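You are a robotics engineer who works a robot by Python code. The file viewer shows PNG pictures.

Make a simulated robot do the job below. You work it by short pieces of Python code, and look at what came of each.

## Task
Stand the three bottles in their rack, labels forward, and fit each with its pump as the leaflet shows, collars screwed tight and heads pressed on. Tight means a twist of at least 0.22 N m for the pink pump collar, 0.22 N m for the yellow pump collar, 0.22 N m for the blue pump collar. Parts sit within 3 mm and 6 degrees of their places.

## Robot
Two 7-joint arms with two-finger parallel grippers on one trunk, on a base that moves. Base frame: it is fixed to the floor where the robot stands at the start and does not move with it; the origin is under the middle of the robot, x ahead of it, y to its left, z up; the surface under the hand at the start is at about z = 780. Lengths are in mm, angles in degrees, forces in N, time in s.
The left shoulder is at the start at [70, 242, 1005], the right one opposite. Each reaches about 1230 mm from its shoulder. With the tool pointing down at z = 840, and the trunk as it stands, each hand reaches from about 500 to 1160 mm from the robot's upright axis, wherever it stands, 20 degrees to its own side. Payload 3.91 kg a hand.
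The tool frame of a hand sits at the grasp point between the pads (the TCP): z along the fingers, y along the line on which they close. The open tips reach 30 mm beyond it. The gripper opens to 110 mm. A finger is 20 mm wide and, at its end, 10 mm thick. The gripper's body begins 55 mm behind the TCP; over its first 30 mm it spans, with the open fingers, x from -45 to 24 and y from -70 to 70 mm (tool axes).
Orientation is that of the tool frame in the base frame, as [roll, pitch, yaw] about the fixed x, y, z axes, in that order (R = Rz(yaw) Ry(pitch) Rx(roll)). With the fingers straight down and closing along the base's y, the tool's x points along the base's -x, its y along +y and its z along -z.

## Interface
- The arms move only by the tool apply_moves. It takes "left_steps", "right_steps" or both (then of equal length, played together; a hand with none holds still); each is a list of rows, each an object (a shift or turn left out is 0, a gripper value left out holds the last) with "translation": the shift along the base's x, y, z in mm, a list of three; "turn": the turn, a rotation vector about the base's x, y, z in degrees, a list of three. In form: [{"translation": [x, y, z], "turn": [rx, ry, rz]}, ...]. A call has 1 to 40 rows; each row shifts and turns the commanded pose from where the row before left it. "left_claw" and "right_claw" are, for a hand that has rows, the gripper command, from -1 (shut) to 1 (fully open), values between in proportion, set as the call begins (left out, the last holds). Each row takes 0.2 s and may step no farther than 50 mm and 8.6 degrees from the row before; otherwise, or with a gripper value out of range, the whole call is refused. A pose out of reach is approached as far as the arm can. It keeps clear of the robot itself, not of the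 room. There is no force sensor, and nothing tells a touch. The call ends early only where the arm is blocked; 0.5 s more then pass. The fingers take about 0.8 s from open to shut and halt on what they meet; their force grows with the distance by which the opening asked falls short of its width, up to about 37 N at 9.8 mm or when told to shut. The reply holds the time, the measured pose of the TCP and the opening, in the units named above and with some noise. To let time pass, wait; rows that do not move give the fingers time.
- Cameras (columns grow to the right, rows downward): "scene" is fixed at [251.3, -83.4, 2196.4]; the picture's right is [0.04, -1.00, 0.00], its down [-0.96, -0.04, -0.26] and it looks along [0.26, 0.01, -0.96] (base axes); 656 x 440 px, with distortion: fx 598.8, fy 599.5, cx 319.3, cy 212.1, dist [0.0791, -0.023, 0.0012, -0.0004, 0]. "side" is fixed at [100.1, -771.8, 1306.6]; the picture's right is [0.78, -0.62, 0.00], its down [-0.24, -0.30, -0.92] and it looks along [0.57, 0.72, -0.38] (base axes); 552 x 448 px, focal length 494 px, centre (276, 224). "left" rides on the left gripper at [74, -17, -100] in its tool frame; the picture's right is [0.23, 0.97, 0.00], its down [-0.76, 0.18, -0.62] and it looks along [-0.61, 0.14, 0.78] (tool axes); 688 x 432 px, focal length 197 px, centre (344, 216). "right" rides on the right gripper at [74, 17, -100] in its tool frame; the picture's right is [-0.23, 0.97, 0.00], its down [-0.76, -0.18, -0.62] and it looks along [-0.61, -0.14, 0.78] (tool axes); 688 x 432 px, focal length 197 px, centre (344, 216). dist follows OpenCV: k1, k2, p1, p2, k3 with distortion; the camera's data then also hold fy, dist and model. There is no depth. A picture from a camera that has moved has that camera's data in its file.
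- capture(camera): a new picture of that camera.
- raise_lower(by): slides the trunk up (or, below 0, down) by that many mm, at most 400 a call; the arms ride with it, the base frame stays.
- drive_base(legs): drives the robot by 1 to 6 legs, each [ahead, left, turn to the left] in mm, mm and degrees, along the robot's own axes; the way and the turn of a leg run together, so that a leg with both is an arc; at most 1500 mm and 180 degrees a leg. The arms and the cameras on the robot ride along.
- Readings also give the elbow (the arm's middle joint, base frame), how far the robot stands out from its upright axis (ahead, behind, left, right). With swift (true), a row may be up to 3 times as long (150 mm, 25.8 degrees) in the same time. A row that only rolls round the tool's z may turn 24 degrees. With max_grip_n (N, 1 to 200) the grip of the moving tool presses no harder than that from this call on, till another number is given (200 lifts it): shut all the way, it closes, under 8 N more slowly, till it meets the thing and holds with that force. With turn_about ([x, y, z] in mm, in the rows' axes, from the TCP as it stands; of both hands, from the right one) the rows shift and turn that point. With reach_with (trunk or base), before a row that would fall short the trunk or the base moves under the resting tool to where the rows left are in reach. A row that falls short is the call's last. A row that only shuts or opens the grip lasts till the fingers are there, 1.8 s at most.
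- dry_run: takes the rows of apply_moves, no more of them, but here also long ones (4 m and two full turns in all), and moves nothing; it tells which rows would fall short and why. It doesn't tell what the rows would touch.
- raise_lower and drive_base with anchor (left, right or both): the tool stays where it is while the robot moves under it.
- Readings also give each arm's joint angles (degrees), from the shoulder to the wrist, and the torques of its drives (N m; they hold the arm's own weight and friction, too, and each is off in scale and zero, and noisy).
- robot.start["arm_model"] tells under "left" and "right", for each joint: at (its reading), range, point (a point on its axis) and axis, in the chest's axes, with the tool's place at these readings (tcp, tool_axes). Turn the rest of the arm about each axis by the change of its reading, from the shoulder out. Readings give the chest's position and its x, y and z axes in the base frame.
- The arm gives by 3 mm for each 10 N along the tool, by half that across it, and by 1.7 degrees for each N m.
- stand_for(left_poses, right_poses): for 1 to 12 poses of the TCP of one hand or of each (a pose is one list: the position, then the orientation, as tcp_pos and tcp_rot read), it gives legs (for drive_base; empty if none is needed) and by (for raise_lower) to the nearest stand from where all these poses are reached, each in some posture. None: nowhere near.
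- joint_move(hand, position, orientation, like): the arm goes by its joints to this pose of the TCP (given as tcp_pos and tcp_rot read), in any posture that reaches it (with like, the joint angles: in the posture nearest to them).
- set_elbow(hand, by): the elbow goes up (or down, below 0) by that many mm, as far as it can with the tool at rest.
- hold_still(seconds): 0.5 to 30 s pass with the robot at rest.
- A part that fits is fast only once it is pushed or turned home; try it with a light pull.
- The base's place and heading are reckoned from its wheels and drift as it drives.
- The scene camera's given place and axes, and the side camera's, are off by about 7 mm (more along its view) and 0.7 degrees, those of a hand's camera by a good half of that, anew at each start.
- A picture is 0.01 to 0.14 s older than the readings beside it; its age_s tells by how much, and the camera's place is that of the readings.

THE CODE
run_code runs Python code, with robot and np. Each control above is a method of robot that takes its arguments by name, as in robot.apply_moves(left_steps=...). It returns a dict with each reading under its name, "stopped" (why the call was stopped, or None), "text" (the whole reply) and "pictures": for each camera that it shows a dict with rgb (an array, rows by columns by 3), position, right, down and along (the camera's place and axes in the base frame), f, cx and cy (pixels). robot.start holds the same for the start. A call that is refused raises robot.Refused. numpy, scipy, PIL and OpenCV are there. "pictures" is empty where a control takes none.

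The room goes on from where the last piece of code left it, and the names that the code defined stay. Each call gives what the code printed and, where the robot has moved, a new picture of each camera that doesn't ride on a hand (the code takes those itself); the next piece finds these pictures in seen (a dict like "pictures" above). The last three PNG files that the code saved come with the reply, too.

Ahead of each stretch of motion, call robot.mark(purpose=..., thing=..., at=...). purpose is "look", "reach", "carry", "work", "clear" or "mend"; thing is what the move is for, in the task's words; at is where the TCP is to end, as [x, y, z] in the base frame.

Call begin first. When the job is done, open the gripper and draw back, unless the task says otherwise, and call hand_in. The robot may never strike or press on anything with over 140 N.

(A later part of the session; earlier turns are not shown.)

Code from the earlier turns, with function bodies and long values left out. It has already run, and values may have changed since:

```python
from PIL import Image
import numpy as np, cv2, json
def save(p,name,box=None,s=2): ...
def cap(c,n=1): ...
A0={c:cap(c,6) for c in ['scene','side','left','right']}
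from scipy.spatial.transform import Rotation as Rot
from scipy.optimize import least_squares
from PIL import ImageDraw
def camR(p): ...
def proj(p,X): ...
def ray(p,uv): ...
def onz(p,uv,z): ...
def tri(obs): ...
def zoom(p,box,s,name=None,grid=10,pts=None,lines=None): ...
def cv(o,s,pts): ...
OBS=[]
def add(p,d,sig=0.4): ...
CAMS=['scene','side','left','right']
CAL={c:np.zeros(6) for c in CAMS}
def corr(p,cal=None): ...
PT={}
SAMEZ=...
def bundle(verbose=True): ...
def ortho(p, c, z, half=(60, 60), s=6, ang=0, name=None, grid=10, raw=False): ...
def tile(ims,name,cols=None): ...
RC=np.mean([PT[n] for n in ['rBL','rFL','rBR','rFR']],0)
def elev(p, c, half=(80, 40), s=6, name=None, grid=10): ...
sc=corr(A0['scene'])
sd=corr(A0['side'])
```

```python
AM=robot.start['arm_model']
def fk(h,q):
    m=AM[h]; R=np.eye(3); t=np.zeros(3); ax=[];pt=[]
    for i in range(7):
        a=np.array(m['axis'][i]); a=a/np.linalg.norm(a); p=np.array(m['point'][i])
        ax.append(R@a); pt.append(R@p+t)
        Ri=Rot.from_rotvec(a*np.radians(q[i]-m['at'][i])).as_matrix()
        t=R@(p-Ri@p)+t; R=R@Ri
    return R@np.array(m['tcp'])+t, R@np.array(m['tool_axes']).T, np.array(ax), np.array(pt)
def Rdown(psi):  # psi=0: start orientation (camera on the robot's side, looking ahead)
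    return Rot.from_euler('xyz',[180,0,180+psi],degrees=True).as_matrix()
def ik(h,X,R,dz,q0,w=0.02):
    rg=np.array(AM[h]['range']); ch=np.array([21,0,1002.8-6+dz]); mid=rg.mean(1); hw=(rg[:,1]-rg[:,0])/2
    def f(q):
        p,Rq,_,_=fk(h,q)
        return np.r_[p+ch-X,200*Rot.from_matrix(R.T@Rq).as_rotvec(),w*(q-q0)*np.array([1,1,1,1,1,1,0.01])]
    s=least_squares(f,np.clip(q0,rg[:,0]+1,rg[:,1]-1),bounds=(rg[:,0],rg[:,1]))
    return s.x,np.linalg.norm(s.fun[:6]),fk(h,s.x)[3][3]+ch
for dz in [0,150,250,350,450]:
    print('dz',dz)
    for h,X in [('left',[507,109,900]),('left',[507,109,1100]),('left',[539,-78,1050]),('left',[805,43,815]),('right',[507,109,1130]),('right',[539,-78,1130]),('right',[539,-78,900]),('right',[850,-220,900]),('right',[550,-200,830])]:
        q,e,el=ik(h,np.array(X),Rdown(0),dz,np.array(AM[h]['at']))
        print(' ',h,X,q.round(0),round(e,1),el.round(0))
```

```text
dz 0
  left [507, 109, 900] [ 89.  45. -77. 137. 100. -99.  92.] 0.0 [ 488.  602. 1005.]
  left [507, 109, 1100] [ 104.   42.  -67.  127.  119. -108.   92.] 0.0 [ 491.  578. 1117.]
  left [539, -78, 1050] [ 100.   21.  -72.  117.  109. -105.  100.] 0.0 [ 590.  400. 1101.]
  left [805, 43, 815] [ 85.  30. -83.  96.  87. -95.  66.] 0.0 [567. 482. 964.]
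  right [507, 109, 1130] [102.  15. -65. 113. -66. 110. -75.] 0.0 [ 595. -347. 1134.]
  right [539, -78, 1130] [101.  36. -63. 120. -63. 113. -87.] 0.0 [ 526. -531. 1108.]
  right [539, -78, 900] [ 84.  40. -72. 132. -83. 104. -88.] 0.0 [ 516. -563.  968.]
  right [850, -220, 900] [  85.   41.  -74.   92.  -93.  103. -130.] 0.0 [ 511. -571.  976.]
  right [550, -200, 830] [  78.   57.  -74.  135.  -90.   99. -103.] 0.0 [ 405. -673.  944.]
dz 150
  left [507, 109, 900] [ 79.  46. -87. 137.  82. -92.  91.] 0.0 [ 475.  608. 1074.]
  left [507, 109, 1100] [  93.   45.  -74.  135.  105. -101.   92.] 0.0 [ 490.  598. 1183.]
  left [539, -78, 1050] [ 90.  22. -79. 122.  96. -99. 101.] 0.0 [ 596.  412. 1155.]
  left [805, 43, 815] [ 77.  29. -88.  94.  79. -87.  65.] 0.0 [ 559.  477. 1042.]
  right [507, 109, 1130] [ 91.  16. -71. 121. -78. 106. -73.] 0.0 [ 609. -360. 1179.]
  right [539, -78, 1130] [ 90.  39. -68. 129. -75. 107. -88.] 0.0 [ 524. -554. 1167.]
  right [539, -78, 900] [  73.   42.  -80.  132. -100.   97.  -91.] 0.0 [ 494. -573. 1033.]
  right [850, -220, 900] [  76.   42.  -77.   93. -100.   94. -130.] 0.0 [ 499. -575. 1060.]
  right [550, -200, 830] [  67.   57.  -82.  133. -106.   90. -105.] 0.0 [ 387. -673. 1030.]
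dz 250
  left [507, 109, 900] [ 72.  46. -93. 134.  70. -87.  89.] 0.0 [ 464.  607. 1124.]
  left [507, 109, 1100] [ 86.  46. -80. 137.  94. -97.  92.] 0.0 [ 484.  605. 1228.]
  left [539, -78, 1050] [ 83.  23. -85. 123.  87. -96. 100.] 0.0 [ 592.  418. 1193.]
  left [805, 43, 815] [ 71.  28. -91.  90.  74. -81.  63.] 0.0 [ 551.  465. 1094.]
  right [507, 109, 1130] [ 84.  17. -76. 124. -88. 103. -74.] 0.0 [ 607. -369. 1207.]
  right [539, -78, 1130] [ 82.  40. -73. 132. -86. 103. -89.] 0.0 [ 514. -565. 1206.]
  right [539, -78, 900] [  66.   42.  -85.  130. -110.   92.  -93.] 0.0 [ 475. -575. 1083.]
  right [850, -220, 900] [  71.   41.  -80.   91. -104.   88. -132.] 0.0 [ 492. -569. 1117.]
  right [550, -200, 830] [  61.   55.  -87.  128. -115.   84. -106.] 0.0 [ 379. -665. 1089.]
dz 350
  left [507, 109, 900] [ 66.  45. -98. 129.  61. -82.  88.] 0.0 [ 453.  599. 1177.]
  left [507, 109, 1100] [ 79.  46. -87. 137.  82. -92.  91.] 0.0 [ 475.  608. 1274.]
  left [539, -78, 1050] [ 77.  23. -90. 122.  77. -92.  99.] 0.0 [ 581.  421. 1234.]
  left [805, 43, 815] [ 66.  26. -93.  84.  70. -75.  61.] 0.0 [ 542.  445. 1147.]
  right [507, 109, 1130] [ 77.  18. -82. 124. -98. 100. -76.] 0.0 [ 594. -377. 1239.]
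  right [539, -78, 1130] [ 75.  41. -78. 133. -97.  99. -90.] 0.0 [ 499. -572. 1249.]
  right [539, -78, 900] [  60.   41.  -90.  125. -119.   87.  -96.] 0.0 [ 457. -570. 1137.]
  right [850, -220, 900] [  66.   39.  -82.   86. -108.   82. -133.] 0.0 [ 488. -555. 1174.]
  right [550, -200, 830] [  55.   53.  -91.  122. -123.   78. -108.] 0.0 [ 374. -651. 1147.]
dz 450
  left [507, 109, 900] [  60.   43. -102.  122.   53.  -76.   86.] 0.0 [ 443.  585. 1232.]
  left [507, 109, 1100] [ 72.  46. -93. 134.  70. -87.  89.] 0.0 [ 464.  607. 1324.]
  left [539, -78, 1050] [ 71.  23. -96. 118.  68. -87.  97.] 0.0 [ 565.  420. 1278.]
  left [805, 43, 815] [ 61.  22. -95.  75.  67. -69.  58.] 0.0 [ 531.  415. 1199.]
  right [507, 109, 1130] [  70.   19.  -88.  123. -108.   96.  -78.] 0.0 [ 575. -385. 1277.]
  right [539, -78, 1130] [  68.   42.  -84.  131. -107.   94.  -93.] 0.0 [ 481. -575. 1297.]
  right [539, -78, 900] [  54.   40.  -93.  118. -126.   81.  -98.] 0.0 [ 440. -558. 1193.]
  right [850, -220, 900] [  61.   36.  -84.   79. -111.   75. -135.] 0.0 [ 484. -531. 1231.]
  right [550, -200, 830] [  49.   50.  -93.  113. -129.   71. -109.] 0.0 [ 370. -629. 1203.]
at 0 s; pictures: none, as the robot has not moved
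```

```python
robot.mark(purpose="reach",thing="bottles (trunk up to work over the tray)",at=[817,286,1144])
r=robot.raise_lower(by=400,anchor='both')
print(r['text'])
LAST=r
```

```text
t: 6.3
left_tcp_pos: [817.5, 284.9, 1143.0]
left_tcp_rot: [179.9, -0.1, 180.0]
left_opening: 110.0
left_joint angles: [80.8, 49.8, -84.0, 98.0, 83.6, -89.5, 48.0]
left_joint torques: [45.03, 2.79, 15.24, 3.76, -0.11, 0.26, 0.02]
left_elbow: [442.1, 632.0, 1346.7]
right_tcp_pos: [756.2, -451.7, 1060.7]
right_tcp_rot: [179.8, 0.0, 180.0]
right_opening: 110.0
right_joint angles: [69.1, 64.3, -78.6, 100.9, -100.5, 84.0, -143.8]
right_joint torques: [38.02, 13.32, 17.97, 2.2, 0.17, 0.14, 0.18]
right_elbow: [322.2, -713.9, 1316.0]
trunk travel left (down, up): [-850.0, 90.0]
robot x, y, heading: [-0.3, 1.8, 0.0]
stands out: [874.0, 270.0, 718.0, 803.0]
chest position: [12.7, -0.8, 1401.7]
chest axes: [[1.0, 0.0, -0.0095], [0.0, 1.0, 0.001], [0.0095, -0.001, 1.0]]
at 6 s; pictures: scene, side
```

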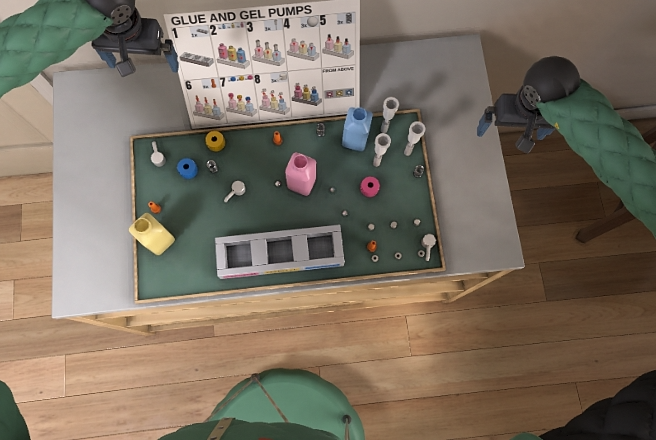

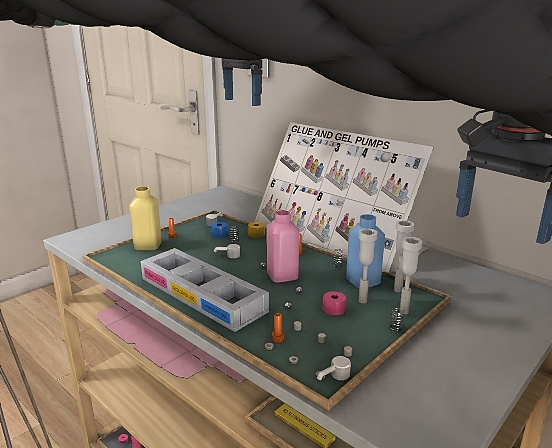

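```python
def Rof(rpy): return Rot.from_euler('xyz',rpy,degrees=True).as_matrix()
CMD={h:dict(p=np.array(LAST[h+'_tcp_pos'],float),psi=0.0) for h in ['left','right']}
MEAS={}
def psi_of(R,near):
    a=np.degrees(np.arctan2(-R[1,0],-R[0,0])); return near+(a-near+180)%360-180
def upd(r,show=True):
    global LAST
    LAST=r
    for h in ['left','right']:
        R=Rof(r[h+'_tcp_rot']); MEAS[h]=dict(p=np.array(r[h+'_tcp_pos']),R=R,psi=psi_of(R,CMD[h]['psi']),op=r[h+'_opening'],q=np.array(r[h+'_joint angles']),tq=np.array(r[h+'_joint torques']))
    if r.get('stopped'): print('STOPPED:',r['stopped'],'\n',r['text'])
def show(h):
    m=MEAS[h]; print(h,'t',LAST['t'],'p',m['p'],'err',(m['p']-CMD[h]['p']).round(1),'psi %.1f (cmd %.1f)'%(m['psi'],CMD[h]['psi']),'tilt',np.degrees(m['R'][:2,2]).round(2),'op',m['op'],'q',m['q'].round(0),'tq',m['tq'])
upd(LAST)
def plan(h,wps,rad=35,w=8.4,start=None):
    # wps: (x,y,z,psi,step mm per row); corners rounded
    P=[np.r_[CMD[h]['p'],CMD[h]['psi']] if start is None else np.array(start,float)]+[np.array(a[:4],float) for a in wps]; V=[a[4] if len(a)>4 else 45 for a in wps]
    pts=[P[0]];vs=[]
    def L(a,b): return max(np.linalg.norm((a-b)[:3]),1e-6)
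    for i in range(1,len(P)):
        if i<len(P)-1 and rad>0:
            rr=wps[i-1][5] if len(wps[i-1])>5 else rad
            fa=min(rr/L(P[i],P[i-1]),.5); fb=min(rr/L(P[i],P[i+1]),.5)
            a=P[i]+(P[i-1]-P[i])*fa; b=P[i]+(P[i+1]-P[i])*fb
            pts.append(a);vs.append(V[i-1])
            for t in np.linspace(0,1,11)[1:]:
                pts.append((1-t)**2*a+2*t*(1-t)*P[i]+t*t*b); vs.append(V[i-1]*(1-t)+V[i]*t)
        else: pts.append(P[i]);vs.append(V[i-1])
    pts=np.array(pts); d=np.diff(pts,axis=0)
    c=np.maximum(np.linalg.norm(d[:,:3],axis=1)/np.array(vs),np.abs(d[:,3])/w)+1e-9
    S=np.r_[0,np.cumsum(c)]; return pts,S
def sample(pts,S,N=None):
    T=S[-1]; n=int(np.ceil(T+1-1e-6)) if T>1.5 else max(1,int(np.ceil(T-1e-6)))
    N=max(N or n,n) if N else n
    wts=np.ones(N)
    if N>=T+1-1e-6 and N>2: wts[0]=wts[-1]=.5
    s=np.r_[0,np.cumsum(wts)]/wts.sum()*T
    return np.array([np.interp(s,S,pts[:,k]) for k in range(4)]).T
def torows(Q): return [dict(translation=[float(v) for v in d[:3]],turn=[0.,0.,float(d[3])]) for d in np.diff(Q,axis=0)]
def claw(op): return float(np.clip(op/55-1,-1,1))
def go(left=None,right=None,lop=None,rop=None,grip=None,dry=False,delay=None,stretch=True,rad=35,quiet=False,w=8.4):
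    W={h:x for h,x in [('left',left),('right',right)] if x is not None}; delay=delay or {}
    PS={h:plan(h,x,rad,w) for h,x in W.items()}
    Q={h:sample(*PS[h]) for h in W}
    N=max(len(Q[h])-1+delay.get(h,0) for h in W)
    for h in W:
        k=delay.get(h,0)
        if stretch: Q[h]=sample(*PS[h],N=N-k)
        Q[h]=np.vstack([np.repeat(Q[h][:1],k,0),Q[h]]); Q[h]=np.vstack([Q[h],np.repeat(Q[h][-1:],N+1-len(Q[h]),0)])
    if dry:
        print(N,robot.dry_run(**{h+'_steps':torows(Q[h][::int(np.ceil(N/39))]) for h in W})['text']); return Q
    for i in range(0,N,40):
        kw={h+'_steps':torows(Q[h][i:i+41]) for h in W}
        if i==0:
            if lop is not None: kw['left_claw']=claw(lop)
            if rop is not None: kw['right_claw']=claw(rop)
            if grip is not None: kw['max_grip_n']=grip
        r=robot.apply_moves(**kw)
        for h in W:
            e=Q[h][min(i+40,N)]; CMD[h]['p']=e[:3].copy(); CMD[h]['psi']=float(e[3])
        upd(r)
        if r.get('stopped'): break
    if not quiet:
        for h in W: show(h)
    return r
def grip(h,op,n=None,rows=1):
    kw={h+'_steps':[dict(translation=[0,0,0],turn=[0,0,0])]*rows,h+'_claw':claw(op)}
    if n is not None: kw['max_grip_n']=n
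    r=robot.apply_moves(**kw); upd(r); show(h); return r
A1={c:cap(c,4) for c in ['scene','side']}
ps=[robot.capture(camera='left')['pictures']['left'] for _ in range(4)]
for p in ps: print(p['position'],p['right'],p['along'])
go(left=[(650,330,1070,-100)],dry=True)
robot.mark(purpose="reach",thing="yellow bottle",at=[539,304,895])
r=go(left=[(650,330,1070,-100)])
print(r['pictures'].keys())
L1=cap('left',3); save(L1,'a.png',None,2.2)
```

```text
[ 743.2  267.4 1242.7] [-0.2276  0.9738  0.0025] [ 0.6045  0.1432 -0.7837]
[ 743.2  267.4 1242.7] [-0.2276  0.9738  0.0025] [ 0.6045  0.1432 -0.7837]
[ 743.2  267.4 1242.7] [-0.2276  0.9738  0.0025] [ 0.6045  0.1432 -0.7837]
[ 743.2  267.4 1242.7] [-0.2276  0.9738  0.0025] [ 0.6045  0.1432 -0.7837]
13 every row is in reach
left t 10.1 p [ 646.7  333.4 1070.6] err [-3.3  3.4  0.6] psi -99.7 (cmd -100.0) tilt [-0.08  0.12] op 110.0 q [ 76.  65. -90. 119.  78. -82. -45.] tq [31.91  5.6  13.62  4.53 -0.27  0.25 -0.02]
dict_keys([])
at 10 s; pictures: scene, side, a.png
```

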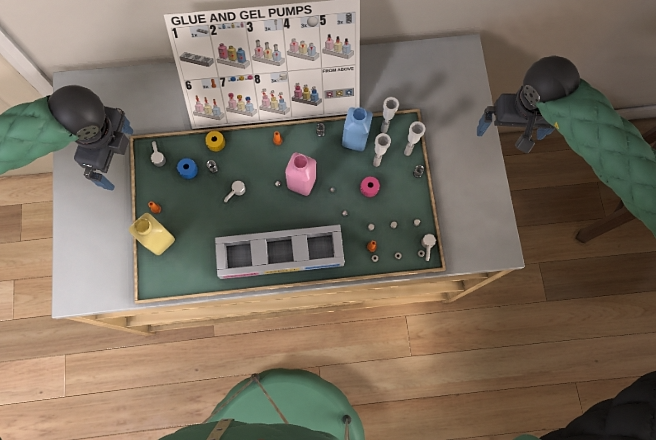

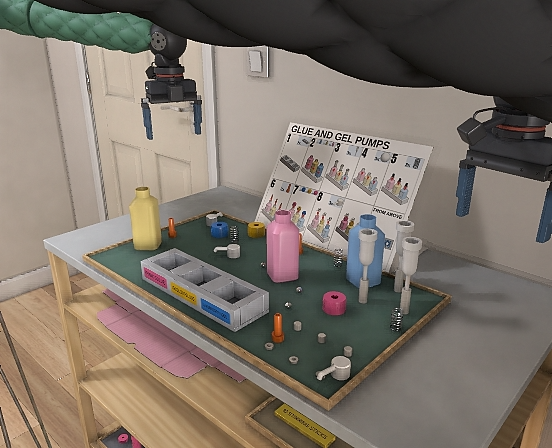

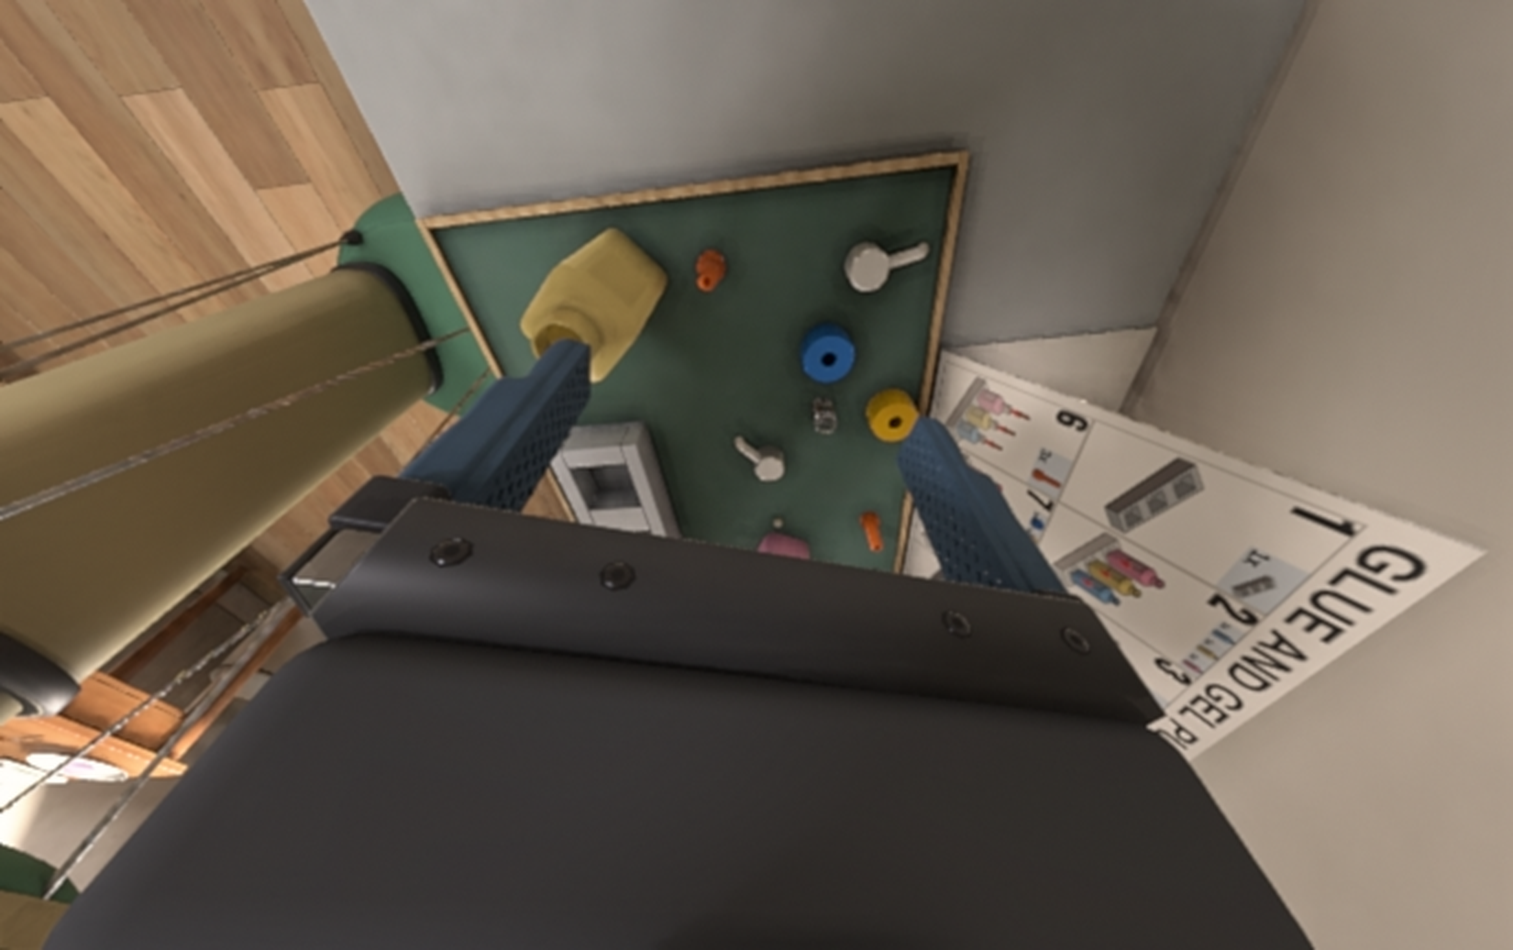

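```python
def enh(p,box,s):
    a=p['rgb'][box[1]:box[3],box[0]:box[2]].astype(float); lo,hi=np.percentile(a,[1,99.5]); a=np.clip((a-lo)/(hi-lo),0,1)*255
    return Image.fromarray(a.astype(np.uint8)).resize((int(a.shape[1]*s),int(a.shape[0]*s)),Image.BICUBIC)
tile([enh(L1,(230,95,310,180),9),enh(L1,(330,225,400,265),9)],'a.png')
zoom(L1,(180,60,460,270),5.5,'b.png')
def mount(p,r,h):
    R=Rof(r[h+'_tcp_rot']); return (p['position']-r[h+'_tcp_pos'])@R, camR(p)@R
for p,r_,h in [(A0['left'],robot.start,'left'),(L1,LAST,'left'),(A0['right'],robot.start,'right')]:
    a,b=mount(p,r_,h); print(a.round(2),b.round(4).tolist())
print(LAST['text'])
```

```text
[  74.47  -17.43 -100.1 ] [[0.2275, 0.9738, 0.0018], [-0.7606, 0.1789, -0.6241], [-0.608, 0.1406, 0.7814]]
[  73.72  -17.41 -100.94] [[0.2272, 0.9738, -0.0004], [-0.7617, 0.1775, -0.6231], [-0.6068, 0.1419, 0.7821]]
[ 74.9   18.47 -99.77] [[-0.2262, 0.9741, 0.0023], [-0.7635, -0.1758, -0.6214], [-0.6049, -0.1423, 0.7835]]
t: 10.1
left_tcp_pos: [646.7, 333.4, 1070.6]
left_tcp_rot: [-179.9, -0.1, 80.3]
left_opening: 110.0
left_joint angles: [75.5, 65.0, -89.6, 119.2, 77.9, -81.8, -44.6]
left_joint torques: [31.91, 5.6, 13.62, 4.53, -0.27, 0.25, -0.02]
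left_elbow: [321.4, 715.9, 1344.2]
right_tcp_pos: [756.3, -450.3, 1062.5]
right_tcp_rot: [179.9, 0.0, 180.0]
right_opening: 110.0
right_joint angles: [68.8, 64.1, -78.8, 100.5, -100.7, 83.6, -143.9]
right_joint torques: [36.87, 12.85, 18.22, 0.82, 0.04, 0.14, -0.02]
right_elbow: [324.1, -713.0, 1320.1]
left joints allow a turn about the tool's z of: [120.0, -220.0]
trunk travel left (down, up): [-850.0, 90.0]
robot x, y, heading: [-0.3, 1.8, 0.0]
stands out: [814.0, 270.0, 799.0, 801.0]
chest position: [12.0, -0.5, 1408.8]
chest axes: [[1.0, 0.0, -0.0083], [0.0, 1.0, 0.0003], [0.0083, -0.0003, 1.0]]
at 10 s; pictures: a.png, b.png
```

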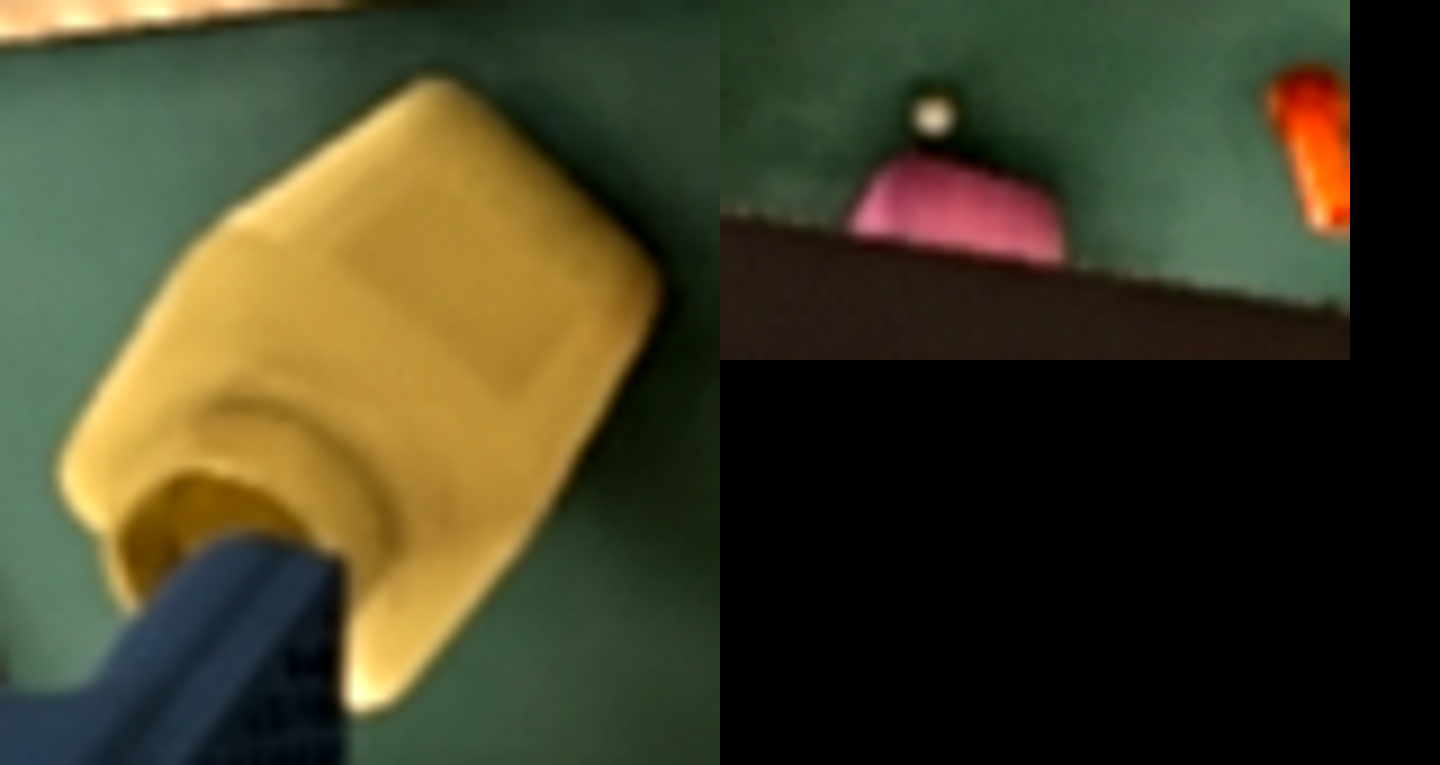

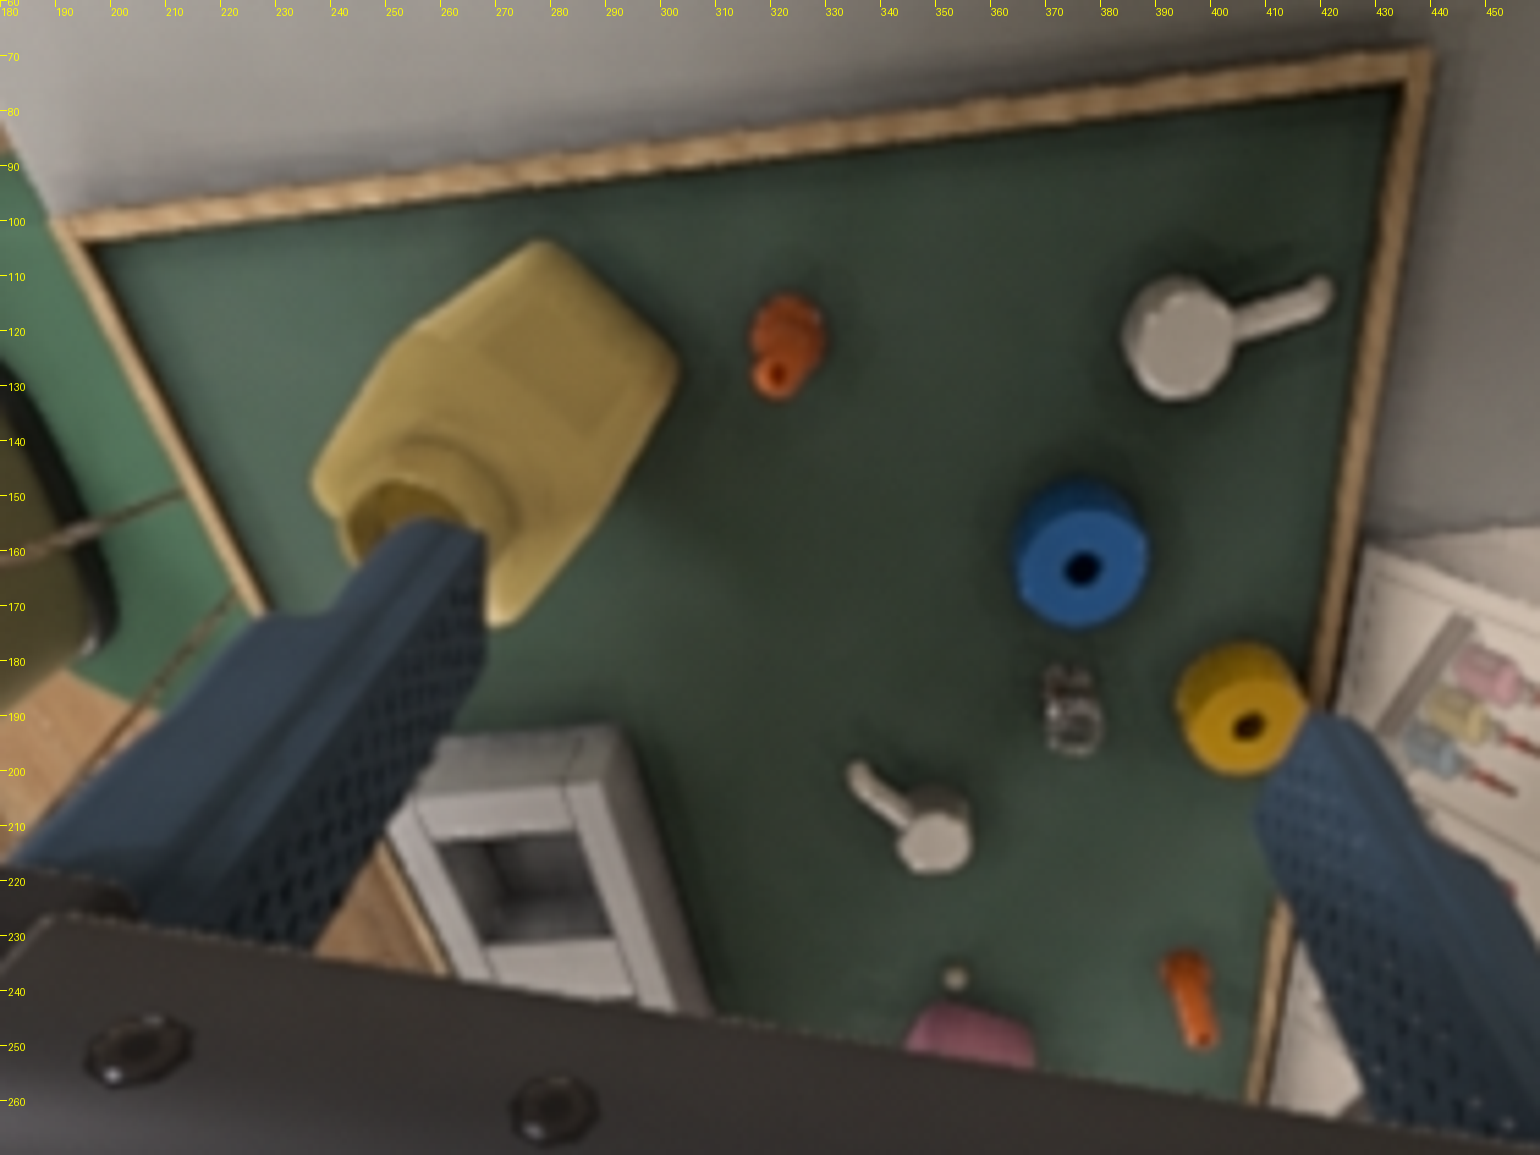

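```python
add(L1,cv((180,60),5.5,dict(pL=(778,374),hA=(1178,345),cB=(1082,568),cY=(1248,726),hB=(934,843),b1=(955,977),tFarL=(1432,47),tNearL=(48,217),rBL=(604,779))))
bundle()
def sync(h,pic=None):
    CMD[h]['p']=MEAS[h]['p'].copy(); CMD[h]['psi']=MEAS[h]['psi']
sync('left')
r=go(left=[(PT['nY'][0],PT['nY'][1],985,-132,40)],lop=86)
L2=cap('left',3); save(L2,'a.png',None,2.2)
print(mount(L2,LAST,'left'))
```

```text
scene [-1.04 -0.1  12.53 -0.26  0.21 -0.9 ] [3.54 3.43 4.05 0.14 0.14 0.14]
side [-2.41  2.47  2.54  0.06 -0.23 -0.1 ] [2.94 2.62 3.93 0.11 0.13 0.12]
left [ 0.06  0.48  0.75 -0.17  0.14 -0.11] [1.38 1.61 1.82 0.18 0.17 0.15]
right [-2.52  0.14 -4.87  0.13  0.03  0.03] [2.26 1.69 2.35 0.21 0.22 0.19]
B1 [ 762.4 -204.5  935. ] [1.4 1.8 2.3]
B2 [ 850.2 -220.8  934.9] [1.7 1.8 2.3]
B3 [ 795.  -280.6  935. ] [1.6 1.9 2.3]
b1 [691.7  33.6 792.1] [1.1 1.3 2.5]
b2 [ 684.3 -100.   792. ] [1.4 1.6 2.5]
b3 [ 627.4 -133.1  792.1] [1.5 1.7 2.5]
cB [714.8 254.8 811.8] [0.6 0.6 2.4]
cP [ 696.6 -189.9  811.8] [1.5 1.7 2.4]
cY [789.8 194.9 811.8] [0.7 0.8 2.4]
hA [733.9 327.6 808.1] [0.5 0.5 2.5]
hB [673.6 127.2 808.1] [0.9 1.1 2.5]
nB [ 822.1 -150.2  933.5] [1.6 1.7 2.3]
nP [701.7 -24.6 933.5] [1.3 1.4 2.3]
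nY [537.6 303.5 933.5] [1.1 1.2 2.3]
pL [611.4 318.9 835.7] [0.8 0.7 2.4]
pM [804.   42.1 835.7] [1.  1.2 2.4]
pR [ 549.  -200.5  835.6] [1.6 1.8 2.4]
peg1 [ 596.6 -197.4  797.2] [1.6 1.9 2.4]
peg2 [ 605.7 -251.5  797.3] [1.7 2.  2.4]
peg3 [ 615.2 -305.9  797.2] [1.8 2.1 2.4]
rBL [541.9 165.5 828.1] [1.1 1.1 2.4]
rBR [ 589.5 -121.8  828.2] [1.4 1.7 2.4]
rFL [453.7 150.8 828.1] [1.3 1.3 2.4]
rFR [ 502.7 -135.6  828.2] [1.5 1.7 2.4]
ring1 [ 522.8 -209.3  788.9] [1.7 1.9 2.5]
ring2 [ 531.9 -263.7  788.9] [1.8 2.1 2.5]
tFarL [791.4 405.4 790.6] [0.5 0.5 2.5]
tNearL [385.6 337.8 790.7] [1.3 1.1 2.5]
[] 17.353300131565703
left t 11.6 p [536.6 303.3 986. ] err [-1.  -0.2  1. ] psi -132.4 (cmd -132.0) tilt [0.14 0.01] op 86.0 q [ 69.  67. -96. 129.  66. -76. -67.] tq [27.16  8.61 10.96  6.62 -0.24  0.28 -0.05]
(array([  74.02615825,  -15.93688846, -100.29892063]), array([[ 0.22736151,  0.97380578,  0.00300842],
       [-0.76278753,  0.1800123 , -0.62108837],
       [-0.605361  ,  0.1389168 ,  0.78373477]]))
at 12 s; pictures: scene, side, a.png
```

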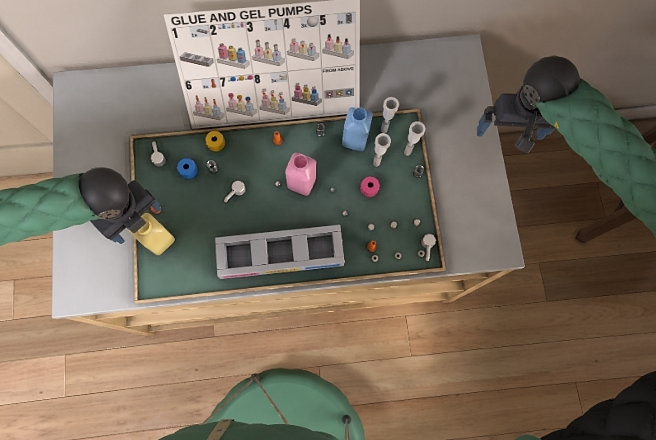

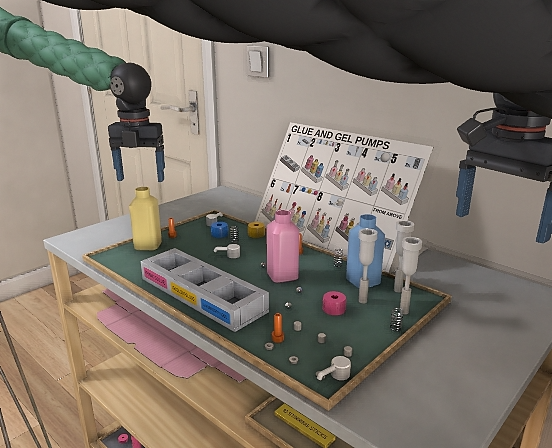

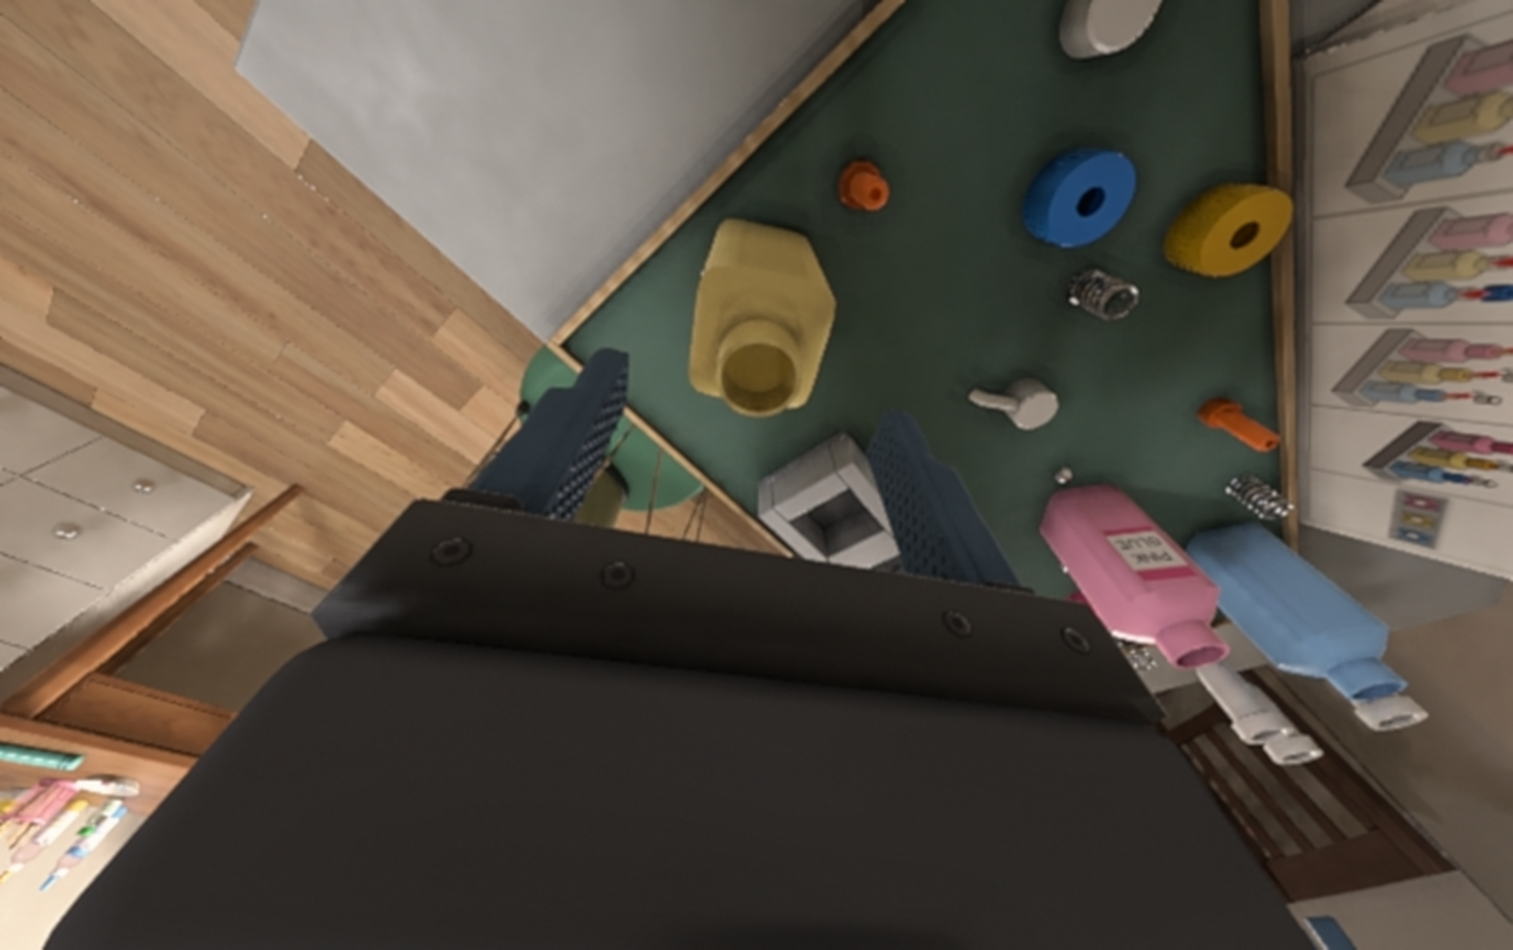

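```python
L2=cap('left',8)
tile([enh(L2,(300,90,390,200),8),enh(L2,(465,210,655,345),5)],'a.png')
def face(p,c,ang,z0=784,s=4):
    q=corr(p); t=np.radians(ang); n=np.array([np.cos(t),np.sin(t)]); r=np.array([-n[1],n[0]])
    H,W=int(130*s),int(70*s); a=z0+125-(np.arange(H)+.5)/s; b=-35+(np.arange(W)+.5)/s
    A,B=np.meshgrid(a,b,indexing='ij')
    X=np.c_[c[0]+28*n[0]+B.ravel()*r[0],c[1]+28*n[1]+B.ravel()*r[1],A.ravel()]
    uv=(proj(q,X)-.5).astype(np.float32)
    im=cv2.remap(p['rgb'],uv[:,0].reshape(H,W),uv[:,1].reshape(H,W),cv2.INTER_CUBIC).astype(float)
    return Image.fromarray(np.clip(im*200/np.percentile(im,97),0,255).astype(np.uint8))
tile([face(L2,PT['nP'],68),face(L2,PT['nY'],48),face(L1,PT['nY'],48),face(L2,PT['nB'],80),face(A0['left'],PT['nB'],80),
      face(A1['side'],PT['nY'],-132),face(A1['side'],PT['nY'],-42),face(A1['side'],PT['nP'],-112),face(A1['scene'],PT['nP'],158),face(A0['right'],PT['nB'],-100)],'b.png',5)
zoom(L2,(300,0,640,260),4.5,'c.png')
```

```text
at 12 s; pictures: a.png, b.png, c.png
```

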